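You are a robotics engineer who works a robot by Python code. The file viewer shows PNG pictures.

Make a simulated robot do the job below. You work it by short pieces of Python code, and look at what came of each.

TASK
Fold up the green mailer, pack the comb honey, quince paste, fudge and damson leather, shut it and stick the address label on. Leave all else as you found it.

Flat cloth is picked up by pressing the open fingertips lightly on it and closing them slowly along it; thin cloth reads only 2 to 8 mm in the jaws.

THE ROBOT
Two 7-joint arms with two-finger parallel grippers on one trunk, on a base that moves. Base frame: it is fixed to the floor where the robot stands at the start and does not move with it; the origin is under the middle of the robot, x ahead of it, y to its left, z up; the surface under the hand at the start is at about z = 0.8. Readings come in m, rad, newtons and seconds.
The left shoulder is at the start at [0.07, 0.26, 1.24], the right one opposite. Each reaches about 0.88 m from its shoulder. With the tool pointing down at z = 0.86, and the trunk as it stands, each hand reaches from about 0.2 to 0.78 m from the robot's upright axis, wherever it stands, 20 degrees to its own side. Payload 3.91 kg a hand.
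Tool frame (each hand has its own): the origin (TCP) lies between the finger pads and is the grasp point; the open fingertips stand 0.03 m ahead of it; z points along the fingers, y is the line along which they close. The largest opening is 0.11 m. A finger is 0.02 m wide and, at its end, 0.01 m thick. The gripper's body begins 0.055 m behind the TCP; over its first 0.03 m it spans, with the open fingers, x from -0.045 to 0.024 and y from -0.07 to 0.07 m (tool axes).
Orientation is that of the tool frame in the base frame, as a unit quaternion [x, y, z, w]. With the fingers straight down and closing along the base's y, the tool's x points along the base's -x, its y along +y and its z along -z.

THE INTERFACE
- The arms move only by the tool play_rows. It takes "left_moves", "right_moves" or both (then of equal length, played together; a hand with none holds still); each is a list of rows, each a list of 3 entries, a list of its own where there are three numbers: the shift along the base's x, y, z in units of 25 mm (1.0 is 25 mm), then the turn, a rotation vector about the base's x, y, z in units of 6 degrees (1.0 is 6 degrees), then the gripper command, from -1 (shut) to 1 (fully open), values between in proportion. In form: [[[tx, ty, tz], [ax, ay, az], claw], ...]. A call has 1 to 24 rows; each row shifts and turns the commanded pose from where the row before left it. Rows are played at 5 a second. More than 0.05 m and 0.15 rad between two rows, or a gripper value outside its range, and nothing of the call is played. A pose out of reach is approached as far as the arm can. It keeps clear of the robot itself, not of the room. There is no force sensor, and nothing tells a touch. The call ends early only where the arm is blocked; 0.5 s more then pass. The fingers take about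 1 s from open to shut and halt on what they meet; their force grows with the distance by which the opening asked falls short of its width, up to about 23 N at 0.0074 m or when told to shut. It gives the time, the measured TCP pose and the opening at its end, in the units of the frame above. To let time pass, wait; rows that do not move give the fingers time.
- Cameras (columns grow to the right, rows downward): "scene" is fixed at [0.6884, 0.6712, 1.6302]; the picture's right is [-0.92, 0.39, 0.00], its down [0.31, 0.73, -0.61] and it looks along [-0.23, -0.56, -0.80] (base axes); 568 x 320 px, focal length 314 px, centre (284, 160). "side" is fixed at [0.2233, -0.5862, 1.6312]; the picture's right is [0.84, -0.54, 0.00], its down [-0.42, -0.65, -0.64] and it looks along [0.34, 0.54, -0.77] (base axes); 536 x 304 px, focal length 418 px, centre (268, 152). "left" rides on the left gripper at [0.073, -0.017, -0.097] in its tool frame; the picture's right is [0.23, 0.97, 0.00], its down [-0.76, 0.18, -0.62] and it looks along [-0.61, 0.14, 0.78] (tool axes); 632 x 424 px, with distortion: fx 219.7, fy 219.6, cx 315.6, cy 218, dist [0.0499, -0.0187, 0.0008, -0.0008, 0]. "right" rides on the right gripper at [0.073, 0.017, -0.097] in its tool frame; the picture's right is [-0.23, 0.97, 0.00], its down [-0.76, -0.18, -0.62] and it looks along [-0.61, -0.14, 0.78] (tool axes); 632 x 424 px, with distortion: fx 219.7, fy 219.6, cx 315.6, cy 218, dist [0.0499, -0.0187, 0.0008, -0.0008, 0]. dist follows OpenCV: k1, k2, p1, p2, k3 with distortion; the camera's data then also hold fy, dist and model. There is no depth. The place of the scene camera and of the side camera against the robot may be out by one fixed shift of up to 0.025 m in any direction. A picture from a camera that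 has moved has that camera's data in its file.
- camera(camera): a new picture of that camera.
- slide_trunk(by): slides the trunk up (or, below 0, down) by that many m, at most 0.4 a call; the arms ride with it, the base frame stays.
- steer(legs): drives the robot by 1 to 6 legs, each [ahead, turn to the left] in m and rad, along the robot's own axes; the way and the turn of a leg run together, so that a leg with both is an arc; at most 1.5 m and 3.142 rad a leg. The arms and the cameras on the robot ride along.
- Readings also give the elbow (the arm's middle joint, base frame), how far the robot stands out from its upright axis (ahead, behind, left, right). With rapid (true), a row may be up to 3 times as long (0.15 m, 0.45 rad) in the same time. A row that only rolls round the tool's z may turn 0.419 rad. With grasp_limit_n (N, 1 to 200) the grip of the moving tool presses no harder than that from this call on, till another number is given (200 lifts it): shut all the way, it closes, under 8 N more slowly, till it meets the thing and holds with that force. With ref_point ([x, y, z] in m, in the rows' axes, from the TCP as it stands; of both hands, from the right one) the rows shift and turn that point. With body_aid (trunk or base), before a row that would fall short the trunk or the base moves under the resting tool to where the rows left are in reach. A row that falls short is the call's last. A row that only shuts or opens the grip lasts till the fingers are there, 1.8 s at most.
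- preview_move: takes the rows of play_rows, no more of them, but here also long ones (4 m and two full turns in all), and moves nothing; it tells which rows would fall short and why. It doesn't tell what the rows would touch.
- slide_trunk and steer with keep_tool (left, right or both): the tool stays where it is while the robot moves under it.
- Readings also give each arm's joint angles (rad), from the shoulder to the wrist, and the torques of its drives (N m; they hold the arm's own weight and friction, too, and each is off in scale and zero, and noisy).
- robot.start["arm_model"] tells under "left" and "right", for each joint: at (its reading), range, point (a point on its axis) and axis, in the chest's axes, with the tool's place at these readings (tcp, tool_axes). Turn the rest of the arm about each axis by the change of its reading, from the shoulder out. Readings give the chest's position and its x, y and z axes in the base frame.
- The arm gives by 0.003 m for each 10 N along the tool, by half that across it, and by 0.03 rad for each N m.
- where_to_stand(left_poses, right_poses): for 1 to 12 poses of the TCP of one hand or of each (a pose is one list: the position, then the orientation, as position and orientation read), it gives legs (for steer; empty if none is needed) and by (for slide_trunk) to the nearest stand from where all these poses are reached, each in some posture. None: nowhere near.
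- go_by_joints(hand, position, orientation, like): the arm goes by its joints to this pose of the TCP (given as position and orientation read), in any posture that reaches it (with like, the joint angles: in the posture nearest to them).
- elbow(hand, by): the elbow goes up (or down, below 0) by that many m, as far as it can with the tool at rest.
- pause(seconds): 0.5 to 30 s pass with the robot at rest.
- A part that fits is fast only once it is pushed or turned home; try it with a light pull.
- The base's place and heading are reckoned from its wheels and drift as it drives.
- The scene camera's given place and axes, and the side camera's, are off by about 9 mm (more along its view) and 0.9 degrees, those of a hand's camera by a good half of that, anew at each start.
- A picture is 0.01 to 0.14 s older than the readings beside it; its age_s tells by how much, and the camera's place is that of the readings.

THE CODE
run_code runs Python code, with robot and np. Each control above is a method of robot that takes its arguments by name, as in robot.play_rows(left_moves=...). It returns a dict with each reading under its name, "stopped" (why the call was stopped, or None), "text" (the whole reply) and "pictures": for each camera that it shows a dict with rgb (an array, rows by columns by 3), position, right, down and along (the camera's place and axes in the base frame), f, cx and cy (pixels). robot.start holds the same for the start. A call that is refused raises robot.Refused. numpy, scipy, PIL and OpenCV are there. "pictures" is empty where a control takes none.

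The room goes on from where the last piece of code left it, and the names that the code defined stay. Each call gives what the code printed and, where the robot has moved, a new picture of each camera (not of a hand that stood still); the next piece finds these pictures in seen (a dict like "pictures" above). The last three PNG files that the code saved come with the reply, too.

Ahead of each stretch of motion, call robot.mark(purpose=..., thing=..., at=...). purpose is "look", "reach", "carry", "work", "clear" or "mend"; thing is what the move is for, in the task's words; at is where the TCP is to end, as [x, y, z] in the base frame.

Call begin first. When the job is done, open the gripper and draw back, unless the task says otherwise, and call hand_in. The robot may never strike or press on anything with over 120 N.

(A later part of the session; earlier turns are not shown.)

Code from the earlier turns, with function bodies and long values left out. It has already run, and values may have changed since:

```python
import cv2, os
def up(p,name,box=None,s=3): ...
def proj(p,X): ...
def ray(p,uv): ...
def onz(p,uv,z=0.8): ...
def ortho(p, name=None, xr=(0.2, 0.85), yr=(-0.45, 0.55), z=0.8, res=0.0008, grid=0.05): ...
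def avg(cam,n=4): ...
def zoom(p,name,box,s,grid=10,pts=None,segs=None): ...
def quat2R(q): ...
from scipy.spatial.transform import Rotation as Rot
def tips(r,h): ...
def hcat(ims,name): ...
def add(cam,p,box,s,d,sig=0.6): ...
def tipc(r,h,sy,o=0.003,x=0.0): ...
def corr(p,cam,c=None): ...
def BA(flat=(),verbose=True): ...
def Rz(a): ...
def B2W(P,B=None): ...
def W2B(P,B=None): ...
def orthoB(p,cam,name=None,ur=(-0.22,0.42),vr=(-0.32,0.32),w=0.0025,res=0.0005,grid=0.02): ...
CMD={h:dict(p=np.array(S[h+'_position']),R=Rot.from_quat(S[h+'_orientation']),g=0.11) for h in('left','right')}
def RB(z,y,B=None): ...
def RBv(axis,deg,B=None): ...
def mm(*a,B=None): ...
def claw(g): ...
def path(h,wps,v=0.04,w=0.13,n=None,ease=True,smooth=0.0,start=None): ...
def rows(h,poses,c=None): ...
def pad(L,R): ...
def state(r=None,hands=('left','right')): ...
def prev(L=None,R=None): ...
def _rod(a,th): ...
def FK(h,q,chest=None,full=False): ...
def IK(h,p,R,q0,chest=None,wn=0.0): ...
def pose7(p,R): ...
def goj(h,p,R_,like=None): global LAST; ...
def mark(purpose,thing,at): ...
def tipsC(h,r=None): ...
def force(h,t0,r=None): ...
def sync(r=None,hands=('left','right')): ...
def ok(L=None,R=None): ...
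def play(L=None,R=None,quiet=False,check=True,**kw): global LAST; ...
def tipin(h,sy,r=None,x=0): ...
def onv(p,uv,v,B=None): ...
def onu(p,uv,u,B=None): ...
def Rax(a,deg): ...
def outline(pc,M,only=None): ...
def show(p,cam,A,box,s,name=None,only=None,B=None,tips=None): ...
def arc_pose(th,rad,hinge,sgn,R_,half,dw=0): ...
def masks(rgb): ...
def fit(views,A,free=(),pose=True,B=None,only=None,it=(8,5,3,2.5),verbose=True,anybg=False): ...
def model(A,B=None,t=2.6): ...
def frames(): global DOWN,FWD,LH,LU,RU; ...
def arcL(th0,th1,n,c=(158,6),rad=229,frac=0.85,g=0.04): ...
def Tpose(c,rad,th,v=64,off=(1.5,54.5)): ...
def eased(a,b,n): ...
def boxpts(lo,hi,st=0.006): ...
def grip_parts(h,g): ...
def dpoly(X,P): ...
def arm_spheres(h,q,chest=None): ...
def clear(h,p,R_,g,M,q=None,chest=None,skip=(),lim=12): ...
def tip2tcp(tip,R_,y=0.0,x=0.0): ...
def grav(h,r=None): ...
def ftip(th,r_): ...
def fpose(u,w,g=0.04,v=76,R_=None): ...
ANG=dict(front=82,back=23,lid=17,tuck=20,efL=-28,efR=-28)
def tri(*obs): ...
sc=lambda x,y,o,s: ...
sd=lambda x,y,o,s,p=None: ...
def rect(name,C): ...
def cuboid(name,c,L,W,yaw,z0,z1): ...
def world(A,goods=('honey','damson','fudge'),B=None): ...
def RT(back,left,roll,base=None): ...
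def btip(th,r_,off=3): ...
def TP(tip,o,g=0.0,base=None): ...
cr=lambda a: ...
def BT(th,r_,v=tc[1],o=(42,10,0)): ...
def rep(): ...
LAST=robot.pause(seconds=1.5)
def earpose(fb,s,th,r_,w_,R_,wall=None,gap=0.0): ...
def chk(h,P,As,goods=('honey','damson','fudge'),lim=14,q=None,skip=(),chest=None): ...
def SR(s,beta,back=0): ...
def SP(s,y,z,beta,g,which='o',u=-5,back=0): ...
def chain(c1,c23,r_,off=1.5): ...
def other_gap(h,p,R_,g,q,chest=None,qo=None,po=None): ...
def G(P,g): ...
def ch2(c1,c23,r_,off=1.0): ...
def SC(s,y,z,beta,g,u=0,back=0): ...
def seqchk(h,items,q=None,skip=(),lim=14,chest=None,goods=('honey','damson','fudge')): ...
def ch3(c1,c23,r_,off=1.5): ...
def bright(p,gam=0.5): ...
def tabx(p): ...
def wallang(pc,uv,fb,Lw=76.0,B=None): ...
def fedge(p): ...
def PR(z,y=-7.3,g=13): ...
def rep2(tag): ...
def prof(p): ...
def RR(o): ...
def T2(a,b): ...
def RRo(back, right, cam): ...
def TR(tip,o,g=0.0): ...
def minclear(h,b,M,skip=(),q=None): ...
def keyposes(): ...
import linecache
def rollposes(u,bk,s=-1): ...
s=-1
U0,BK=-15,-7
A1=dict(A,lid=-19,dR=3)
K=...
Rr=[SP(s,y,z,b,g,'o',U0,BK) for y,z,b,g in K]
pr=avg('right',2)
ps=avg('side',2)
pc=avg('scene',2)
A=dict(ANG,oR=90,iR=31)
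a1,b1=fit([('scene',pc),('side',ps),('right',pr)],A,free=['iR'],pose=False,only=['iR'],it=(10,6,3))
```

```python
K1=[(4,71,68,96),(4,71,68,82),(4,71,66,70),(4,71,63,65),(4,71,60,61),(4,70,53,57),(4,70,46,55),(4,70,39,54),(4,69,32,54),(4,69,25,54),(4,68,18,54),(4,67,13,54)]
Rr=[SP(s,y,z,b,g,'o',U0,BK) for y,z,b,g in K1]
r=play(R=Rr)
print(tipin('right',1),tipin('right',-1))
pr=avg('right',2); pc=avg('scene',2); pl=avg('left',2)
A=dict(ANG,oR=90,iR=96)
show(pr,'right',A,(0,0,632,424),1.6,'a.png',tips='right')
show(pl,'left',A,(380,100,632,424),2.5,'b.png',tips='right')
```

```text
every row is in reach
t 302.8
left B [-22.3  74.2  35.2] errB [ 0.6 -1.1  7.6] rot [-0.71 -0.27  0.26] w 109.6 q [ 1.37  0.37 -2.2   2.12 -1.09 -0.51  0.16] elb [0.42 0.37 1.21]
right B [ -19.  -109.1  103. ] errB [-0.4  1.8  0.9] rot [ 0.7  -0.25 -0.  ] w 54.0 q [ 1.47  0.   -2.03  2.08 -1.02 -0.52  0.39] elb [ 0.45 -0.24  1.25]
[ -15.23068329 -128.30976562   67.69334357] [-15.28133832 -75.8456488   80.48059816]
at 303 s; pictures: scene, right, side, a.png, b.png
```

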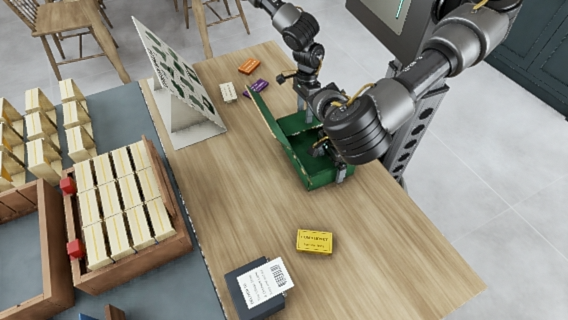

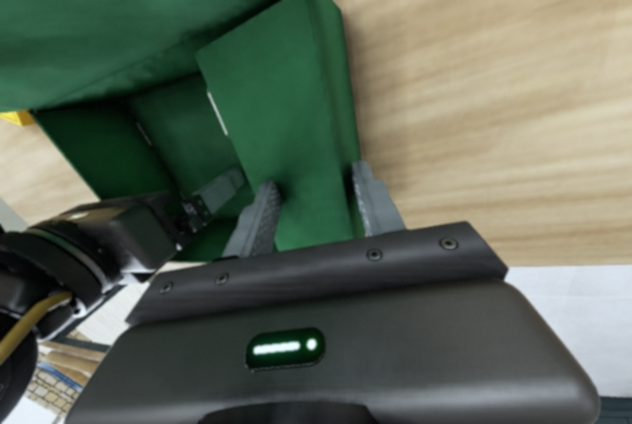

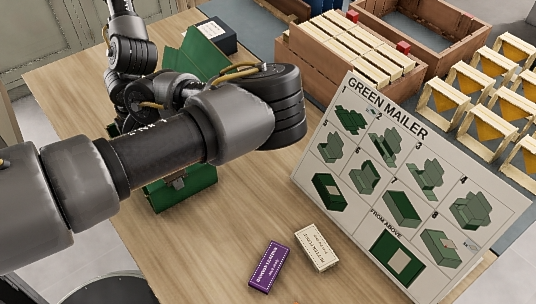

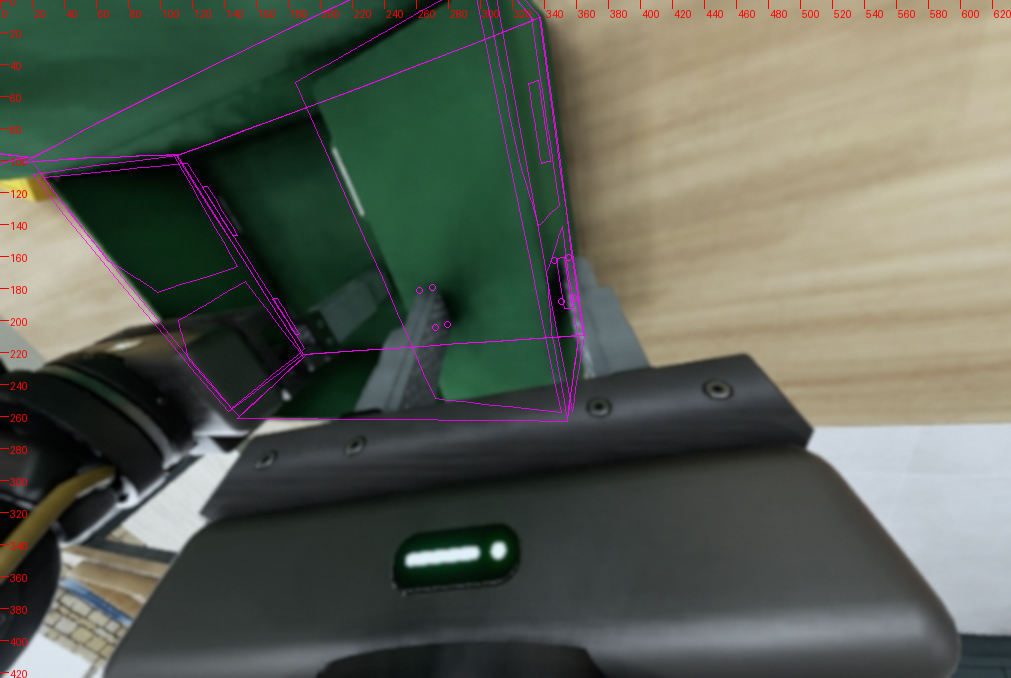

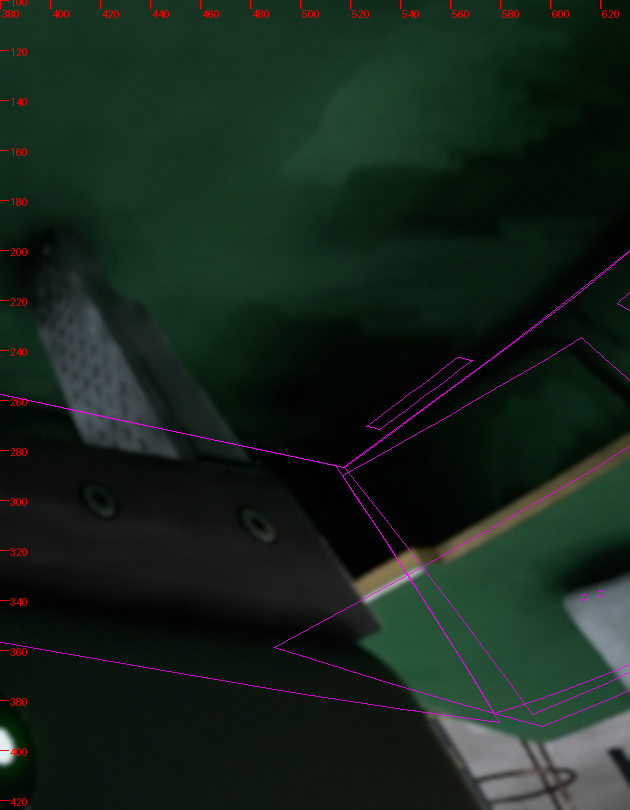

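```python
K2=[(4.5,63,10,53),(4.5,56,6,51),(4.5,48,3,48),(4.5,40,1,44),(4.5,32,0,40),(4.5,26,0,35),(4.5,21,0,30),(4.5,18,0,25),(4.3,17,0,20),(4,17,0,16),(3.5,17,0,13)]
Rr=[SP(s,y,z,b,g,'o',U0,BK) for y,z,b,g in K2]
q=seqchk('right',[(Rr[-1],dict(oR=90,iR=180))],lim=20)
mark('work','green mailer: right inner wall',Rr[-1][0])
r=play(R=Rr+[Rr[-1]]*3)
print(tipin('right',1),tipin('right',-1))
pr=avg('right',3); pl=avg('left',6)
A=dict(ANG,oR=90,iR=180)
show(bright(pr) if False else pr,'right',A,(100,0,500,300),2.5,'a.png',tips='right')
zoom(bright(pl),'b.png',(480,160,632,330),6)
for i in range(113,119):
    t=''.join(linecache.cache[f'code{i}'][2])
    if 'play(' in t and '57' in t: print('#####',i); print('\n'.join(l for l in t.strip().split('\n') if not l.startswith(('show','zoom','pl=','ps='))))
```

```text
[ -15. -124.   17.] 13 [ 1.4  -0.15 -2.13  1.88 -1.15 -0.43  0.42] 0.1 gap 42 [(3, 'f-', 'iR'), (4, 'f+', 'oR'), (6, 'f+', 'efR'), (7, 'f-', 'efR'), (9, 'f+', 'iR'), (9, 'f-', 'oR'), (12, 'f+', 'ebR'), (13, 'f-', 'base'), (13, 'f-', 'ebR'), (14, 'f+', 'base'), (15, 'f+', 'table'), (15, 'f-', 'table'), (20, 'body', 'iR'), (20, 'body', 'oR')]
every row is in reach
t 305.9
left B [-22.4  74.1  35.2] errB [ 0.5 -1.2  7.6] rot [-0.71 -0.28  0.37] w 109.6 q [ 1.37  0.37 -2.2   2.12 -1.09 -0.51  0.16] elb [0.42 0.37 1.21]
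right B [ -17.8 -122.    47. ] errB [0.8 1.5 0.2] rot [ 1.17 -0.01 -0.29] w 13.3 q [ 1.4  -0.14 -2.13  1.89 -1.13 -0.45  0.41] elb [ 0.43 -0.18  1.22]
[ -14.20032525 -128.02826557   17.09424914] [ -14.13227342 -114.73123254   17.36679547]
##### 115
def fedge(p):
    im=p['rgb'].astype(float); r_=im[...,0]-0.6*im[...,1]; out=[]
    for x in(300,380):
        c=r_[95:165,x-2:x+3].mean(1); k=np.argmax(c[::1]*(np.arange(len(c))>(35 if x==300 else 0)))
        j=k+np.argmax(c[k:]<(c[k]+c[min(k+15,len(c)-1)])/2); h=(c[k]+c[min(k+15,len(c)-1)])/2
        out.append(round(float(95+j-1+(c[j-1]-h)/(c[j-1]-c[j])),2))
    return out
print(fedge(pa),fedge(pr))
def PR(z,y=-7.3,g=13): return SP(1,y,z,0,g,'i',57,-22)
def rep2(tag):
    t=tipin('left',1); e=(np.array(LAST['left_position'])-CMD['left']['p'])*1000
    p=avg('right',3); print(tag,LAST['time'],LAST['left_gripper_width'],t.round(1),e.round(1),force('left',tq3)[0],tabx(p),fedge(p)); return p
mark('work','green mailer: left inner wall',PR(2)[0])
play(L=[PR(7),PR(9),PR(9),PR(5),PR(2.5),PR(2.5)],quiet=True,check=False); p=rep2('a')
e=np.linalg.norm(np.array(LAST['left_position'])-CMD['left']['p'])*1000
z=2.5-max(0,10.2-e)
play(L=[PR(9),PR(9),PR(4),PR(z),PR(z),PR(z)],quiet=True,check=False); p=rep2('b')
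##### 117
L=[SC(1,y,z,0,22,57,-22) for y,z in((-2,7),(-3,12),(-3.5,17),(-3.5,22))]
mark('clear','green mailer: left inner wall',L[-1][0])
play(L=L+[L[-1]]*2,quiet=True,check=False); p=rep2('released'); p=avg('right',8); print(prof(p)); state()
at 306 s; pictures: scene, right, side, a.png, b.png
```

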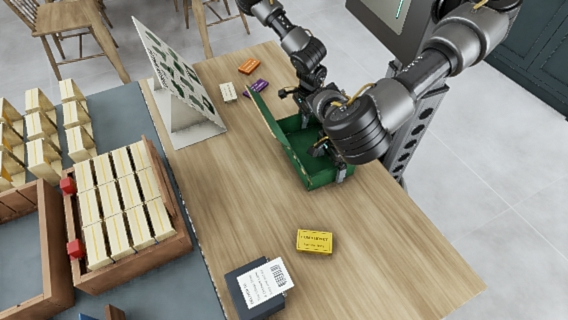

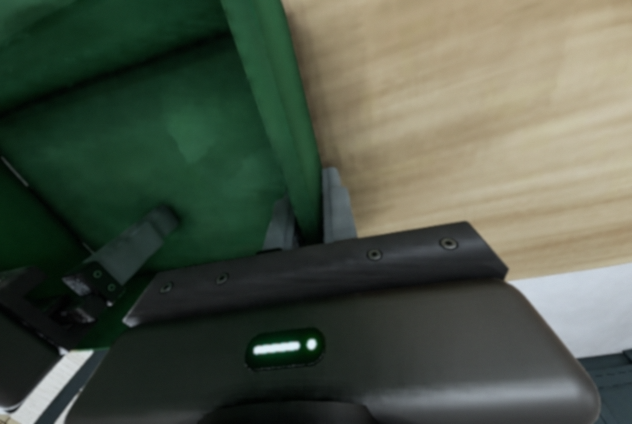

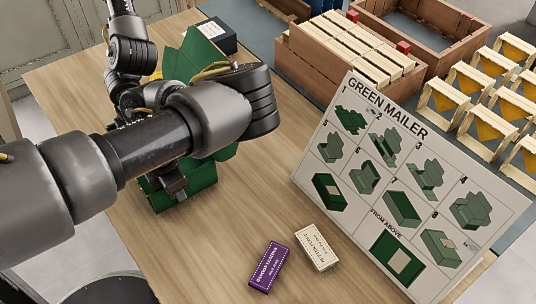

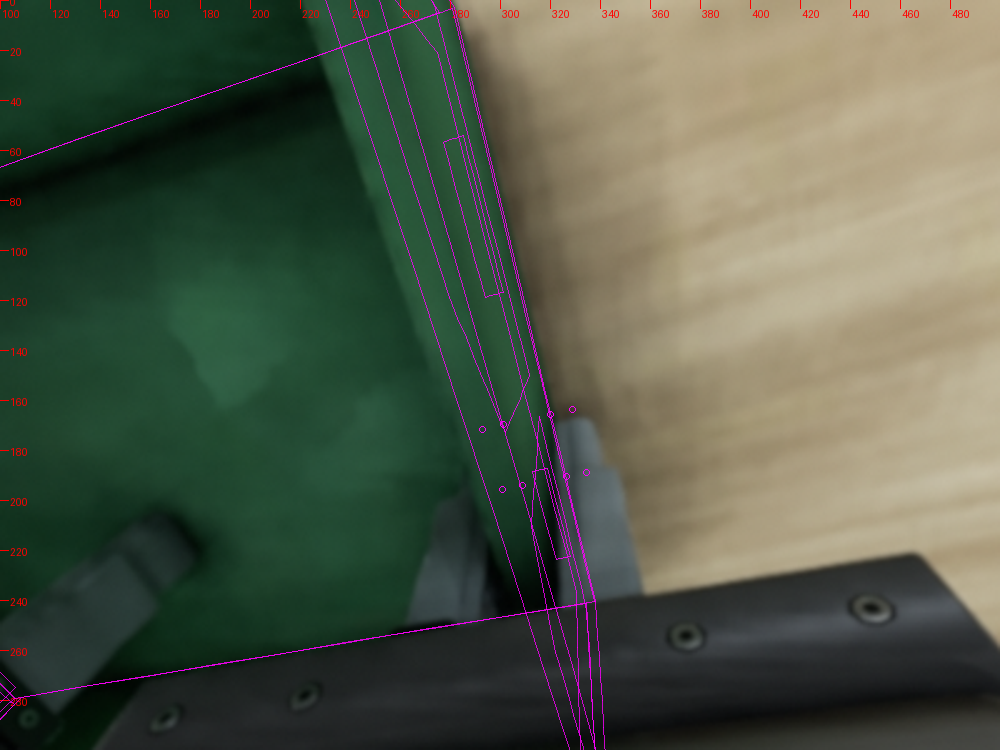

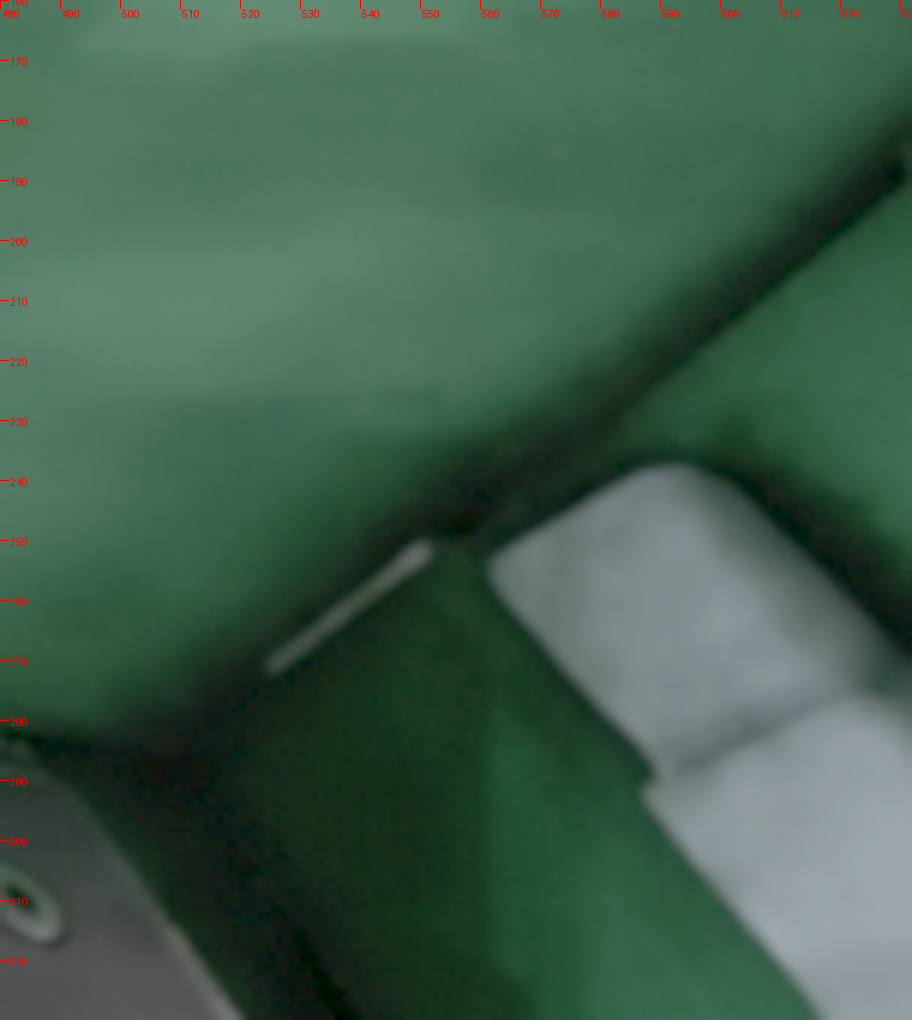

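```python
def tabl(p,xs=(530,536,542),y0=240,y1=290):
    im=p['rgb'].astype(float)[...,[0,2]].mean(2); out=[]
    for x in xs:
        c=im[y0:y1,x-1:x+2].mean(1); c=c-np.percentile(c,60); w=np.clip(c-c.max()*0.4,0,None)
        out.append((round(float(y0+0.5+(w*np.arange(len(w))).sum()/w.sum()),2),round(float(c.max()))))
    return out
print(tabl(pl)); pl0=pl
def PRr(z,y=-7.3,g=13): return SP(-1,y,z,0,g,'i',57,-22)
W=[SC(s,-3,19,0,21,0,-9),SC(s,-3,23,0,21,30,-15),SC(s,-2.8,27,0,17,57,-22)]
q=seqchk('right',[(w,dict(oR=90,iR=180)) for w in W+[PRr(12)]],lim=22,skip=[(f,k) for f in('f+','f-') for k in('oR','iR','efR','ebR','base')])
Rr=[G(CMD['right'].values().__iter__().__next__() is None and None or (CMD['right']['p'],CMD['right']['R']),20)]
Rr+=path('right',W,v=0.016,w=0.07,smooth=0.5,start=Rr[0])+[PRr(25),PRr(22),PRr(22)]
mark('work','green mailer: right inner wall',PRr(3)[0])
r=play(R=Rr); tq3=np.array(LAST['right_joint torques'])
print(tipin('right',1),tipin('right',-1))
pl=avg('left',6); print(tabl(pl))
zoom(bright(pl),'b.png',(480,160,632,330),6)
```

```text
[(253.04, 10), (260.92, 16), (257.81, 15)]
[  -0. -124.   19.] 21 [ 1.41 -0.15 -2.13  1.86 -1.16 -0.45  0.4 ] 0.1 gap 41 [(17, 'f+', 'table'), (17, 'f-', 'table'), (20, 'body', 'iR'), (20, 'body', 'oR'), (21, 'body', 'efR')]
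[  30. -124.   23.] 21 [ 1.42 -0.16 -2.15  1.83 -1.17 -0.53  0.4 ] 0.1 gap 40 [(14, 'cam', 'dR'), (17, 'body', 'iR'), (17, 'body', 'oR'), (18, 'body', 'efR'), (19, 'cam', 'lid'), (20, 'f+', 'table'), (20, 'f-', 'table')]
[  57. -124.   27.] 17 [ 1.42 -0.17 -2.17  1.82 -1.2  -0.63  0.43] 0.1 gap 40 [(8, 'cam', 'dR'), (13, 'body', 'iR'), (13, 'body', 'oR'), (15, 'cam', 'lid'), (17, 'f-', 'back'), (19, 'body', 'efR'), (19, 'f+', 'back')]
[  57. -126.   12.] 13 [ 1.37 -0.16 -2.17  1.78 -1.2  -0.67  0.38] 0.1 gap 42 [(0, 'body', 'iR'), (1, 'body', 'oR'), (3, 'cam', 'dR'), (5, 'body', 'efR'), (8, 'f+', 'table'), (8, 'f-', 'table'), (14, 'cam', 'lid'), (16, 'f-', 'back'), (16, 'body', 'ebR'), (18, 'f+', 'back')]
every row is in reach
t 308.3
left B [-21.9  72.8  35.5] errB [ 0.9 -2.4  7.9] rot [-0.71 -0.39  0.48] w 109.9 q [ 1.37  0.37 -2.2   2.12 -1.08 -0.51  0.16] elb [0.42 0.37 1.21]
right B [  45.7 -123.9   50.5] errB [-0.   1.8  0.7] rot [ 1.15 -0.5   0.12] w 13.2 q [ 1.41 -0.16 -2.19  1.82 -1.17 -0.66  0.42] elb [ 0.43 -0.17  1.22]
[  57.23479895 -129.92490168   22.65771596] [  57.20700799 -116.72757938   22.92212458]
[(245.83, 8), (256.03, 13), (260.53, 16)]
at 309 s; pictures: scene, right, side, b.png
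```

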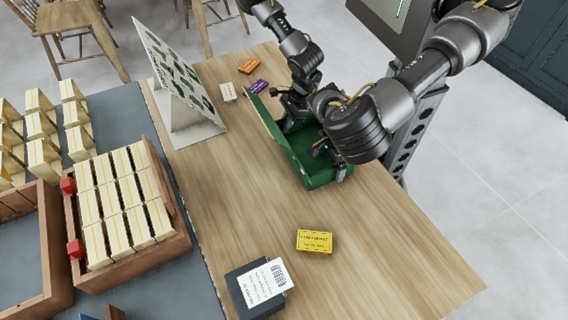

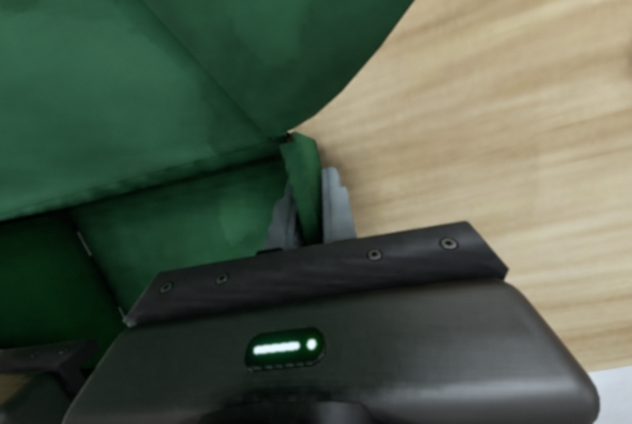

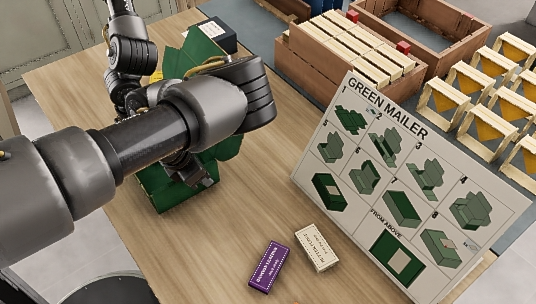

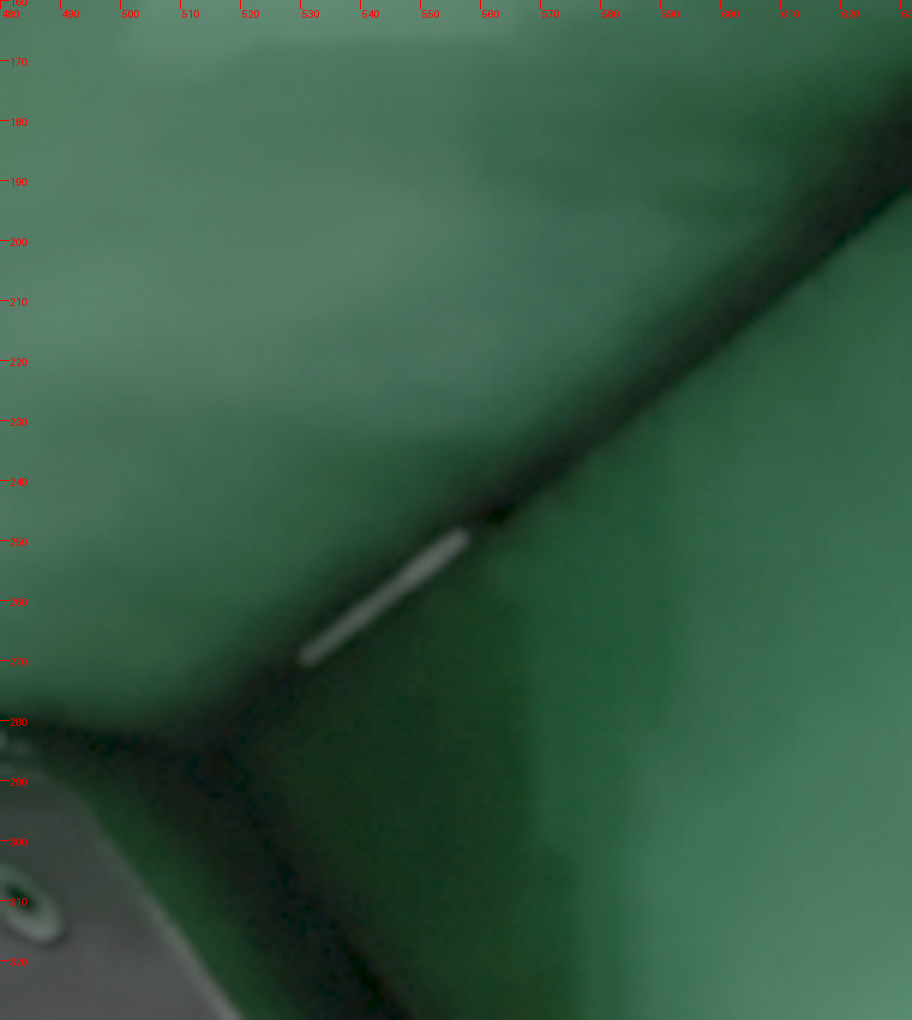

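```python
def tabl(p):
    im=p['rgb'].astype(float)[235:285,515:570][...,[0,2]].mean(2); bg=cv2.medianBlur(im.astype(np.uint8),9).astype(float); d=np.clip(im-bg-3,0,None)
    Y,X=np.mgrid[235:285,515:570]+0.5; c=np.array([(X*d).sum(),(Y*d).sum()])/d.sum()
    return round(float(c@[0.6,0.8]),2),round(float(c@[0.8,-0.6]),2),round(float(d.sum()))
print(tabl(pl0),tabl(pl))
def rep3(tag):
    t=tipin('right',-1); e=(np.array(LAST['right_position'])-CMD['right']['p'])*1000
    p=avg('left',4); print(tag,LAST['time'],LAST['right_gripper_width'],t.round(1),e.round(1),force('right',tq3)[0],tabl(p),(np.array(LAST['left_position'])*1000).round(1)); return p,np.linalg.norm(e)
play(R=[PRr(16),PRr(10),PRr(6.5),PRr(6.5)],quiet=True,check=False); p,e=rep3('a')
z=max(1.5,6.5-max(0,9.8-e))
play(R=[PRr(z)]*3,quiet=True,check=False); p,e=rep3(z)
zoom(bright(p),'b.png',(480,160,632,330),6)
```

```text
(534.78, 282.91, 1370) (534.05, 281.91, 1172)
a 309.8 0.0127 [  54.2 -117.4   12.3] [-2.3  1.5  6. ] [-1.6 -4.8 14.4] (533.0, 285.16, 534) [334.6 191.9 835.5]
3.274619776524136 310.5 0.0128 [  53.9 -117.2   10.5] [-2.3  1.6  7.5] [-1.6 -3.9 19.3] (533.3, 280.82, 642) [334.5 191.9 835.6]
at 311 s; pictures: scene, right, side, b.png
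```

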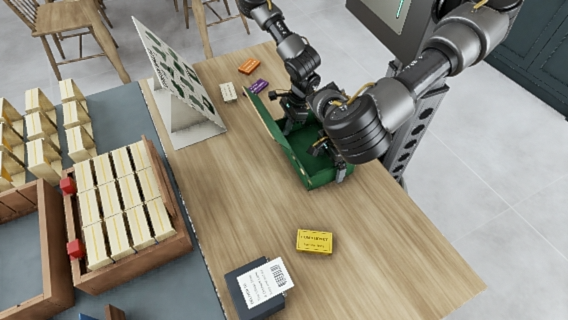

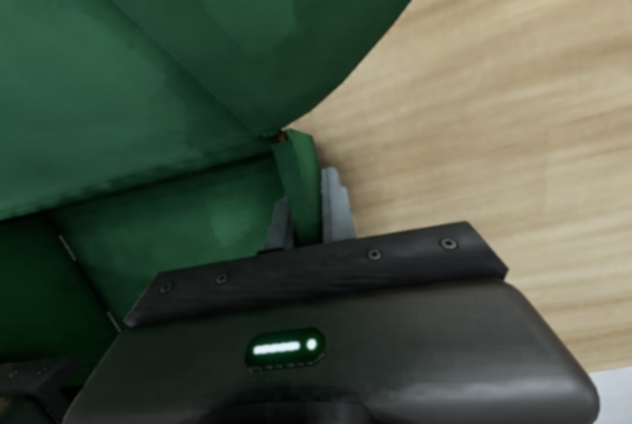

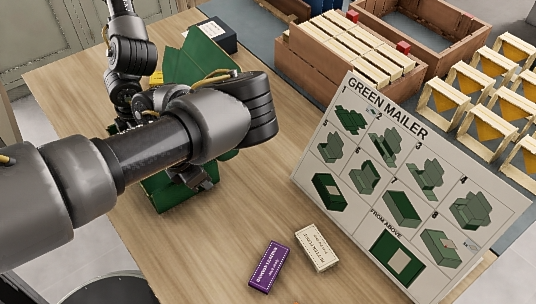

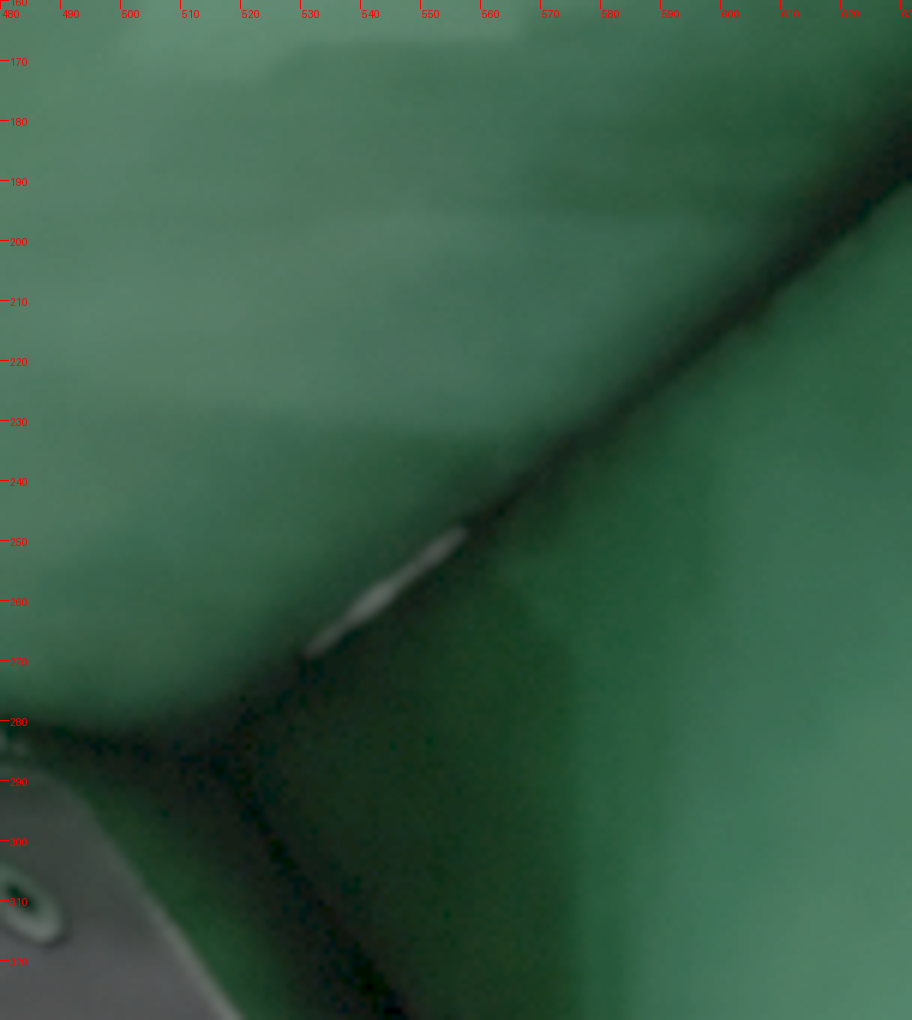

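```python
Rr=[SC(s,y,z,0,g,57,-22) for y,z,g in((-1.5,8,17),(-3,14,22),(-4,20,26),(-4,26,28))]
mark('clear','green mailer: right inner wall',Rr[-1][0])
play(R=Rr+[Rr[-1]]*2,quiet=True,check=False); p,e=rep3('released')
p=avg('left',8); print(tabl(p)); zoom(bright(p),'b.png',(480,160,632,330),6)
pr=avg('right',4); zoom(bright(pr,0.7),'a.png',(220,90,400,260),5)
ps=avg('side',3); pc=avg('scene',3)
zoom(pc,'c.png',(230,60,370,200),6)
```

```text
released 312.3 0.0284 [  57.5 -107.4   25.2] [ 0.3  0.4 -1.1] [ 1.7 -3.5 -6. ] (527.15, 273.78, 2047) [334.7 191.9 835.6]
(527.15, 273.93, 2000)
at 312 s; pictures: scene, right, side, b.png, a.png, c.png
```

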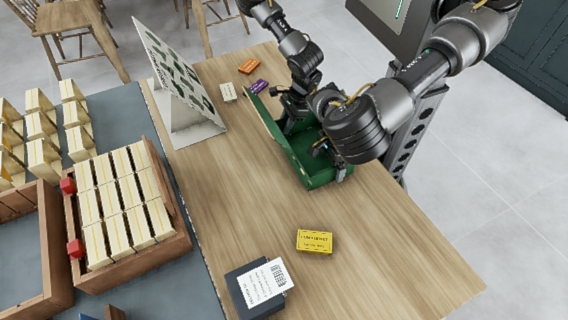

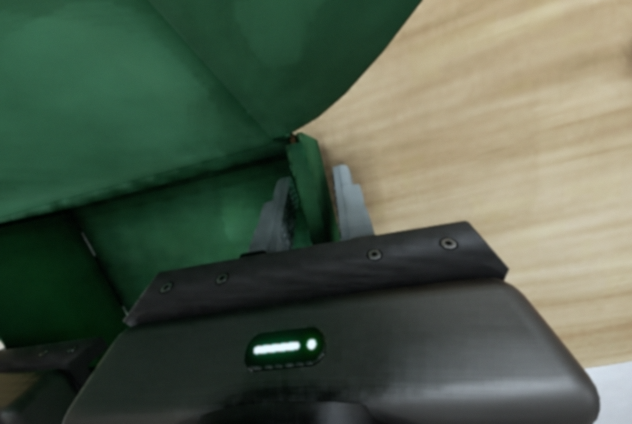

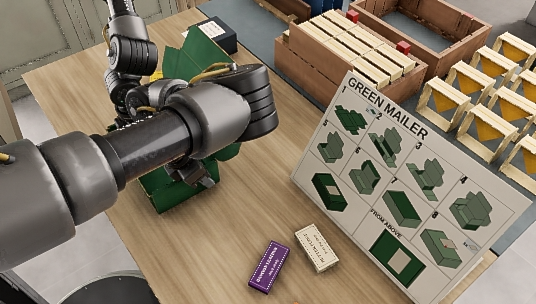

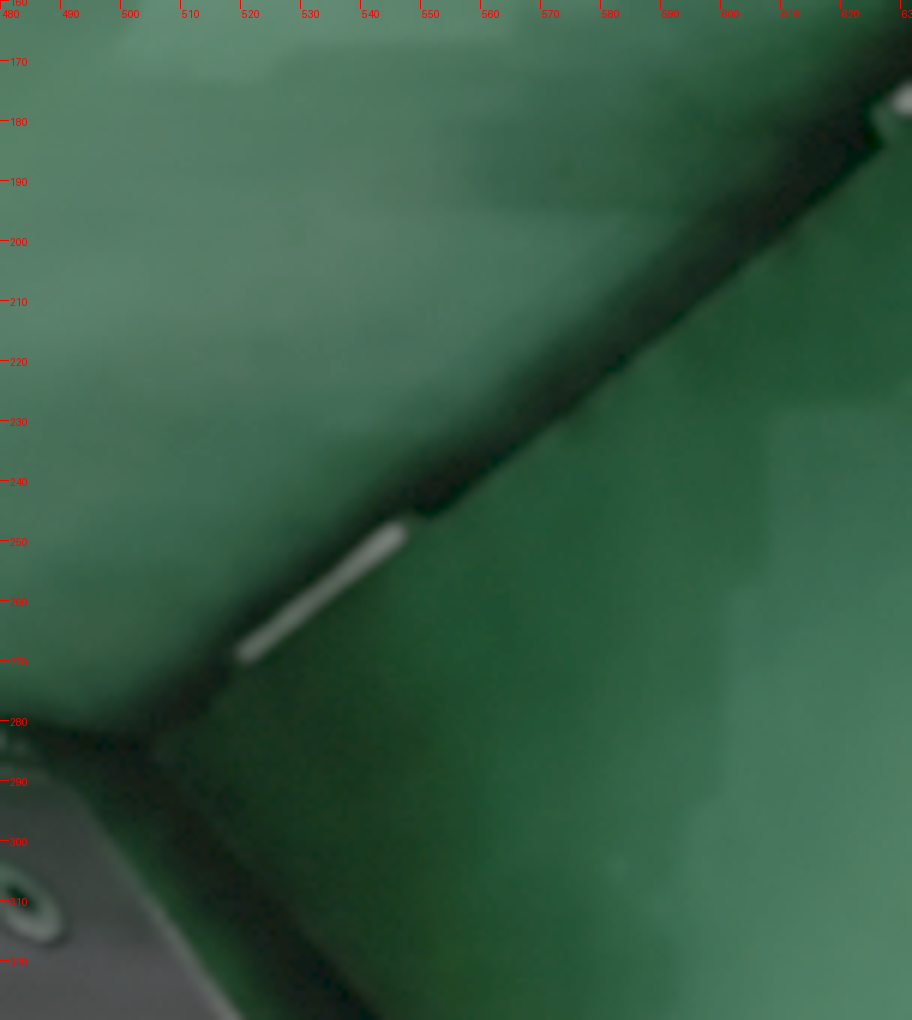

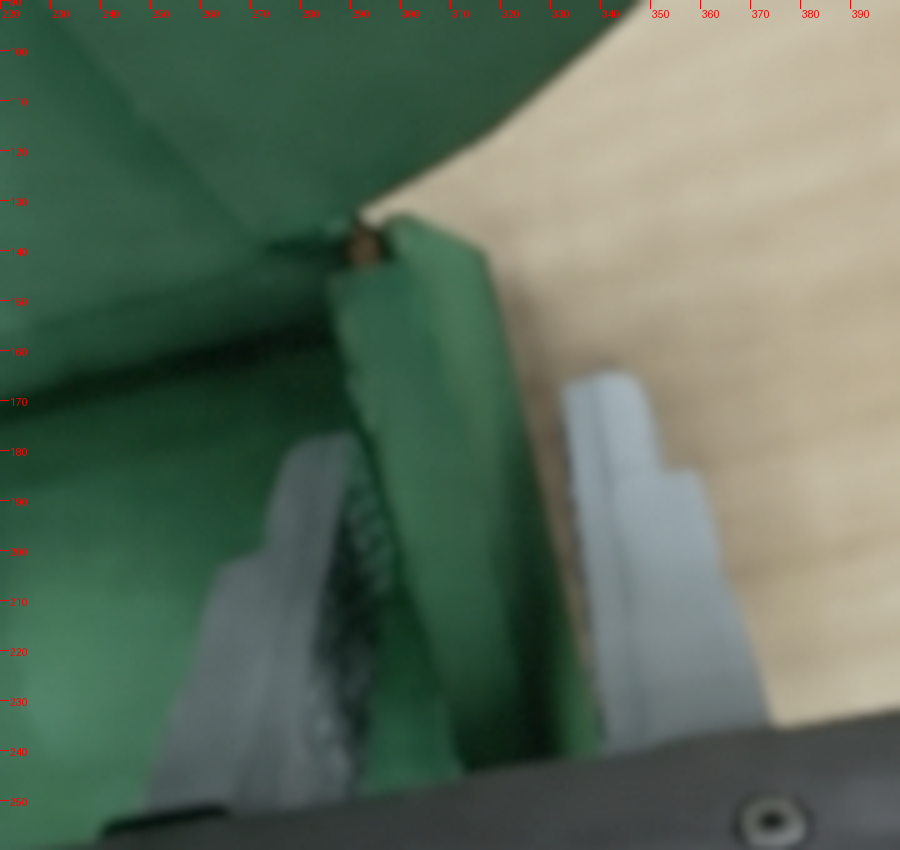

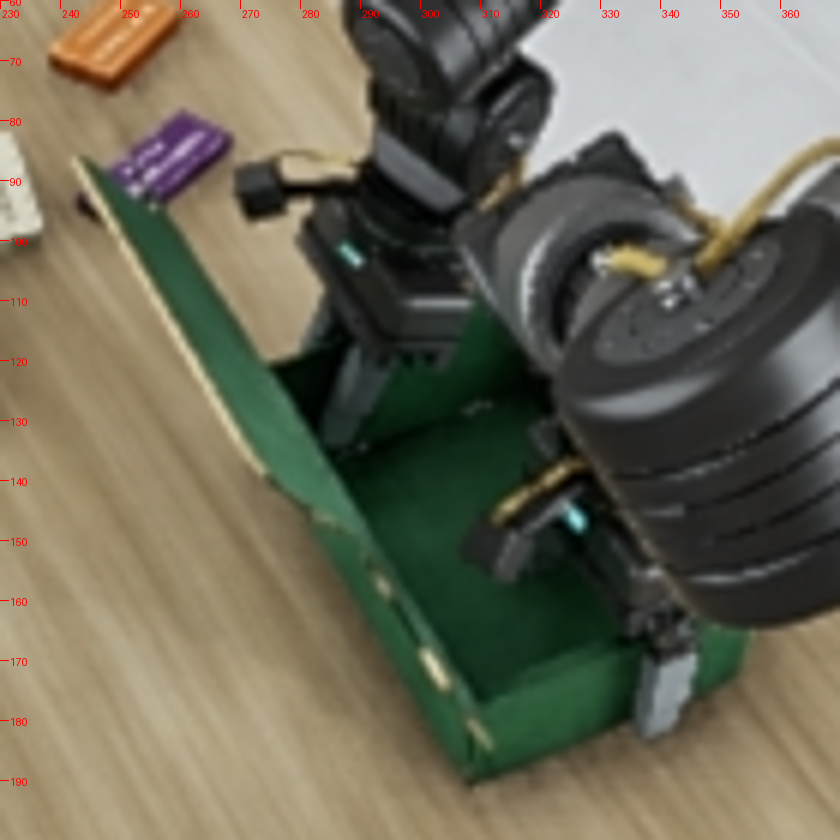

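```python
pcr=corr(pr,'right')
for uv in[(317.2,141),(323,170),(329,200),(334,222)]:
    print(uv,(W2B(onz(pcr,uv,0.8016))*1000).round(1))
a1,b1=fit([('side',ps),('scene',pc)],dict(ANG,oR=90,iR=180,lid=-17),free=['lid','dR','back'],only=['oR','oL','back','front','lid','dR','tuck'],it=(5,3,2.5))
pcl=corr(p,'left'); print(W2B(pcl['position'])*1000)
for v_,w_ in[(-115,3),(-117,3),(-119,3),(-117,5),(-117,1)]:
    c=proj(pcl,mm(-43,v_,w_)); print(v_,w_,c.round(1),(c@[0.6,0.8]).round(2),(c@[0.8,-0.6]).round(2))
```

```text
(317.2, 141) [  85.6 -127.3    1.6]
(323, 170) [  63.3 -127.1    1.6]
(329, 200) [  38.3 -126.8    1.6]
(334, 222) [  18.6 -127.1    1.6]
n [101, 169] rms 0.65 dx [ 3.2 -2.1  0.9 -3.5 -3.8  3.5] sd [0.3 0.4 0.1 0.7 1.3 0.5] {'front': 85, 'back': np.float64(89.5), 'lid': np.float64(-20.5), 'tuck': np.float64(-11.9), 'efL': 90, 'efR': 89, 'dL': np.float64(1.7), 'dR': np.float64(-0.4), 'ebL': 90, 'ebR': 89, 'oL': 90, 'iL': 180, 'oR': 90, 'iR': 180} [0.3621 0.1179 0.8   ] 2.59
[ 50.42747623  87.39175942 133.89189179]
-115 3 [538.8 261.4] 532.35 274.18
-117 3 [540.9 261.9] 534.05 275.63
-119 3 [543.1 262.4] 535.75 277.07
-117 5 [542.8 263.8] 536.73 276.0
-117 1 [539.1 260. ] 531.42 275.26
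at 312 s; pictures: none, as the robot has not moved
```

```python
mark('work','green mailer: right inner wall',PRr(2)[0])
Rr=[SC(s,-3,24,0,20,57,-22),SC(s,-2,22,0,13,57,-22),PRr(19),PRr(12),PRr(6),PRr(2.5),PRr(1.8)]
play(R=Rr+[Rr[-1]],quiet=True,check=False); p,e=rep3('down')
c=CMD['right']
play(R=[(c['p'],c['R'],0.0)]*2,quiet=True,check=False); p,e=rep3('squeezed')
zoom(bright(p),'b.png',(480,160,632,330),6)
pr=avg('right',4); zoom(bright(pr,0.7),'a.png',(220,90,400,260),5)
```

```text
down 313.9 0.0128 [  53.2 -117.4   11.1] [-2.7  1.2  9.6] [-1.4 -4.4 23. ] (534.4, 287.9, 289) [334.6 191.9 835.6]
squeezed 314.7 0.0101 [  53.1 -119.3   11. ] [-2.8  0.8  9.5] [-1.1 -5.5 26.6] (534.71, 288.71, 558) [334.5 191.9 835.6]
at 315 s; pictures: scene, right, side, b.png, a.png
```

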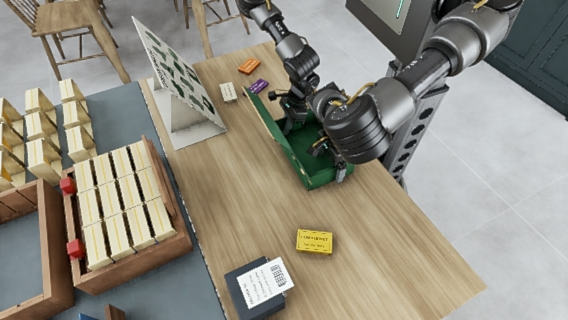

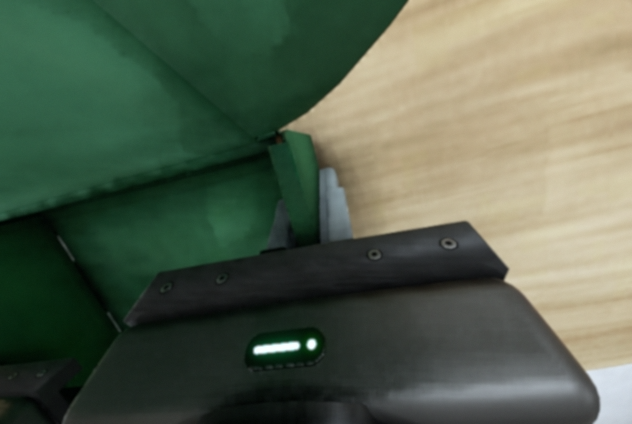

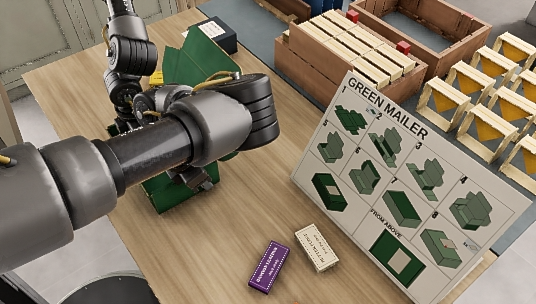

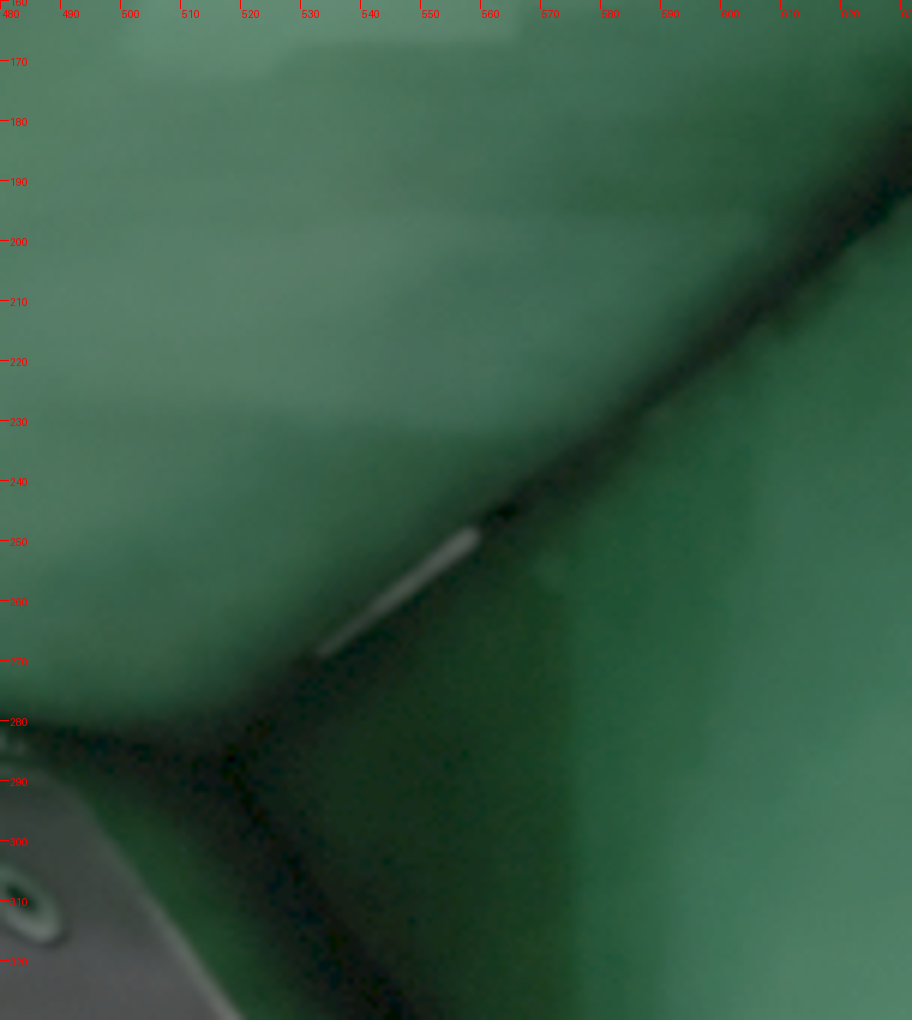

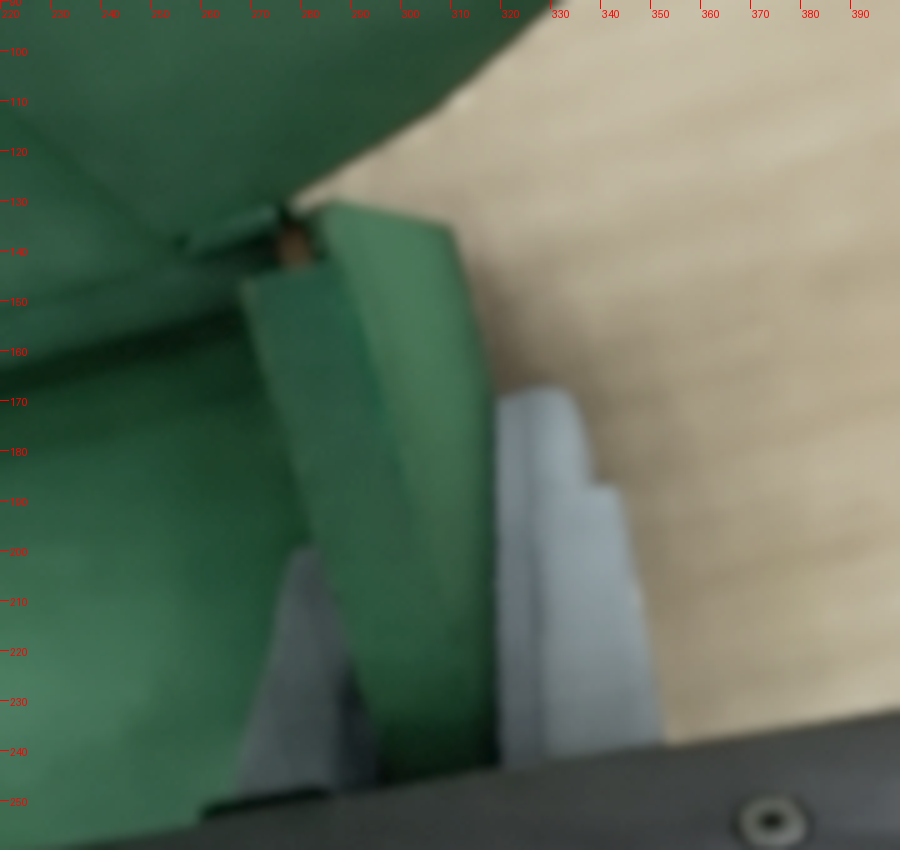

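```python
mark('clear','green mailer: right inner wall',SC(s,-4,22,0,26,57,-22)[0])
Rr=[(c['p'],c['R'],0.018)]+[SC(s,y,z,0,g,57,-22) for y,z,g in((-1.5,8,22),(-3,14,24),(-3.5,20,26))]
play(R=Rr+[Rr[-1]]*2,quiet=True,check=False); p,e=rep3('released')
p=avg('left',8); print(tabl(p)); zoom(bright(p),'b.png',(480,160,632,330),6)
pr=avg('right',4); zoom(bright(pr,0.7),'a.png',(220,90,400,260),5)
```

```text
released 316.8 0.0268 [  56.8 -109.    20.1] [-0.2  0.2 -0.1] [ 2.3 -3.4 -6.9] (528.02, 275.9, 1801) [334.7 191.9 835.6]
(528.02, 276.06, 1776)
at 317 s; pictures: scene, right, side, b.png, a.png
```

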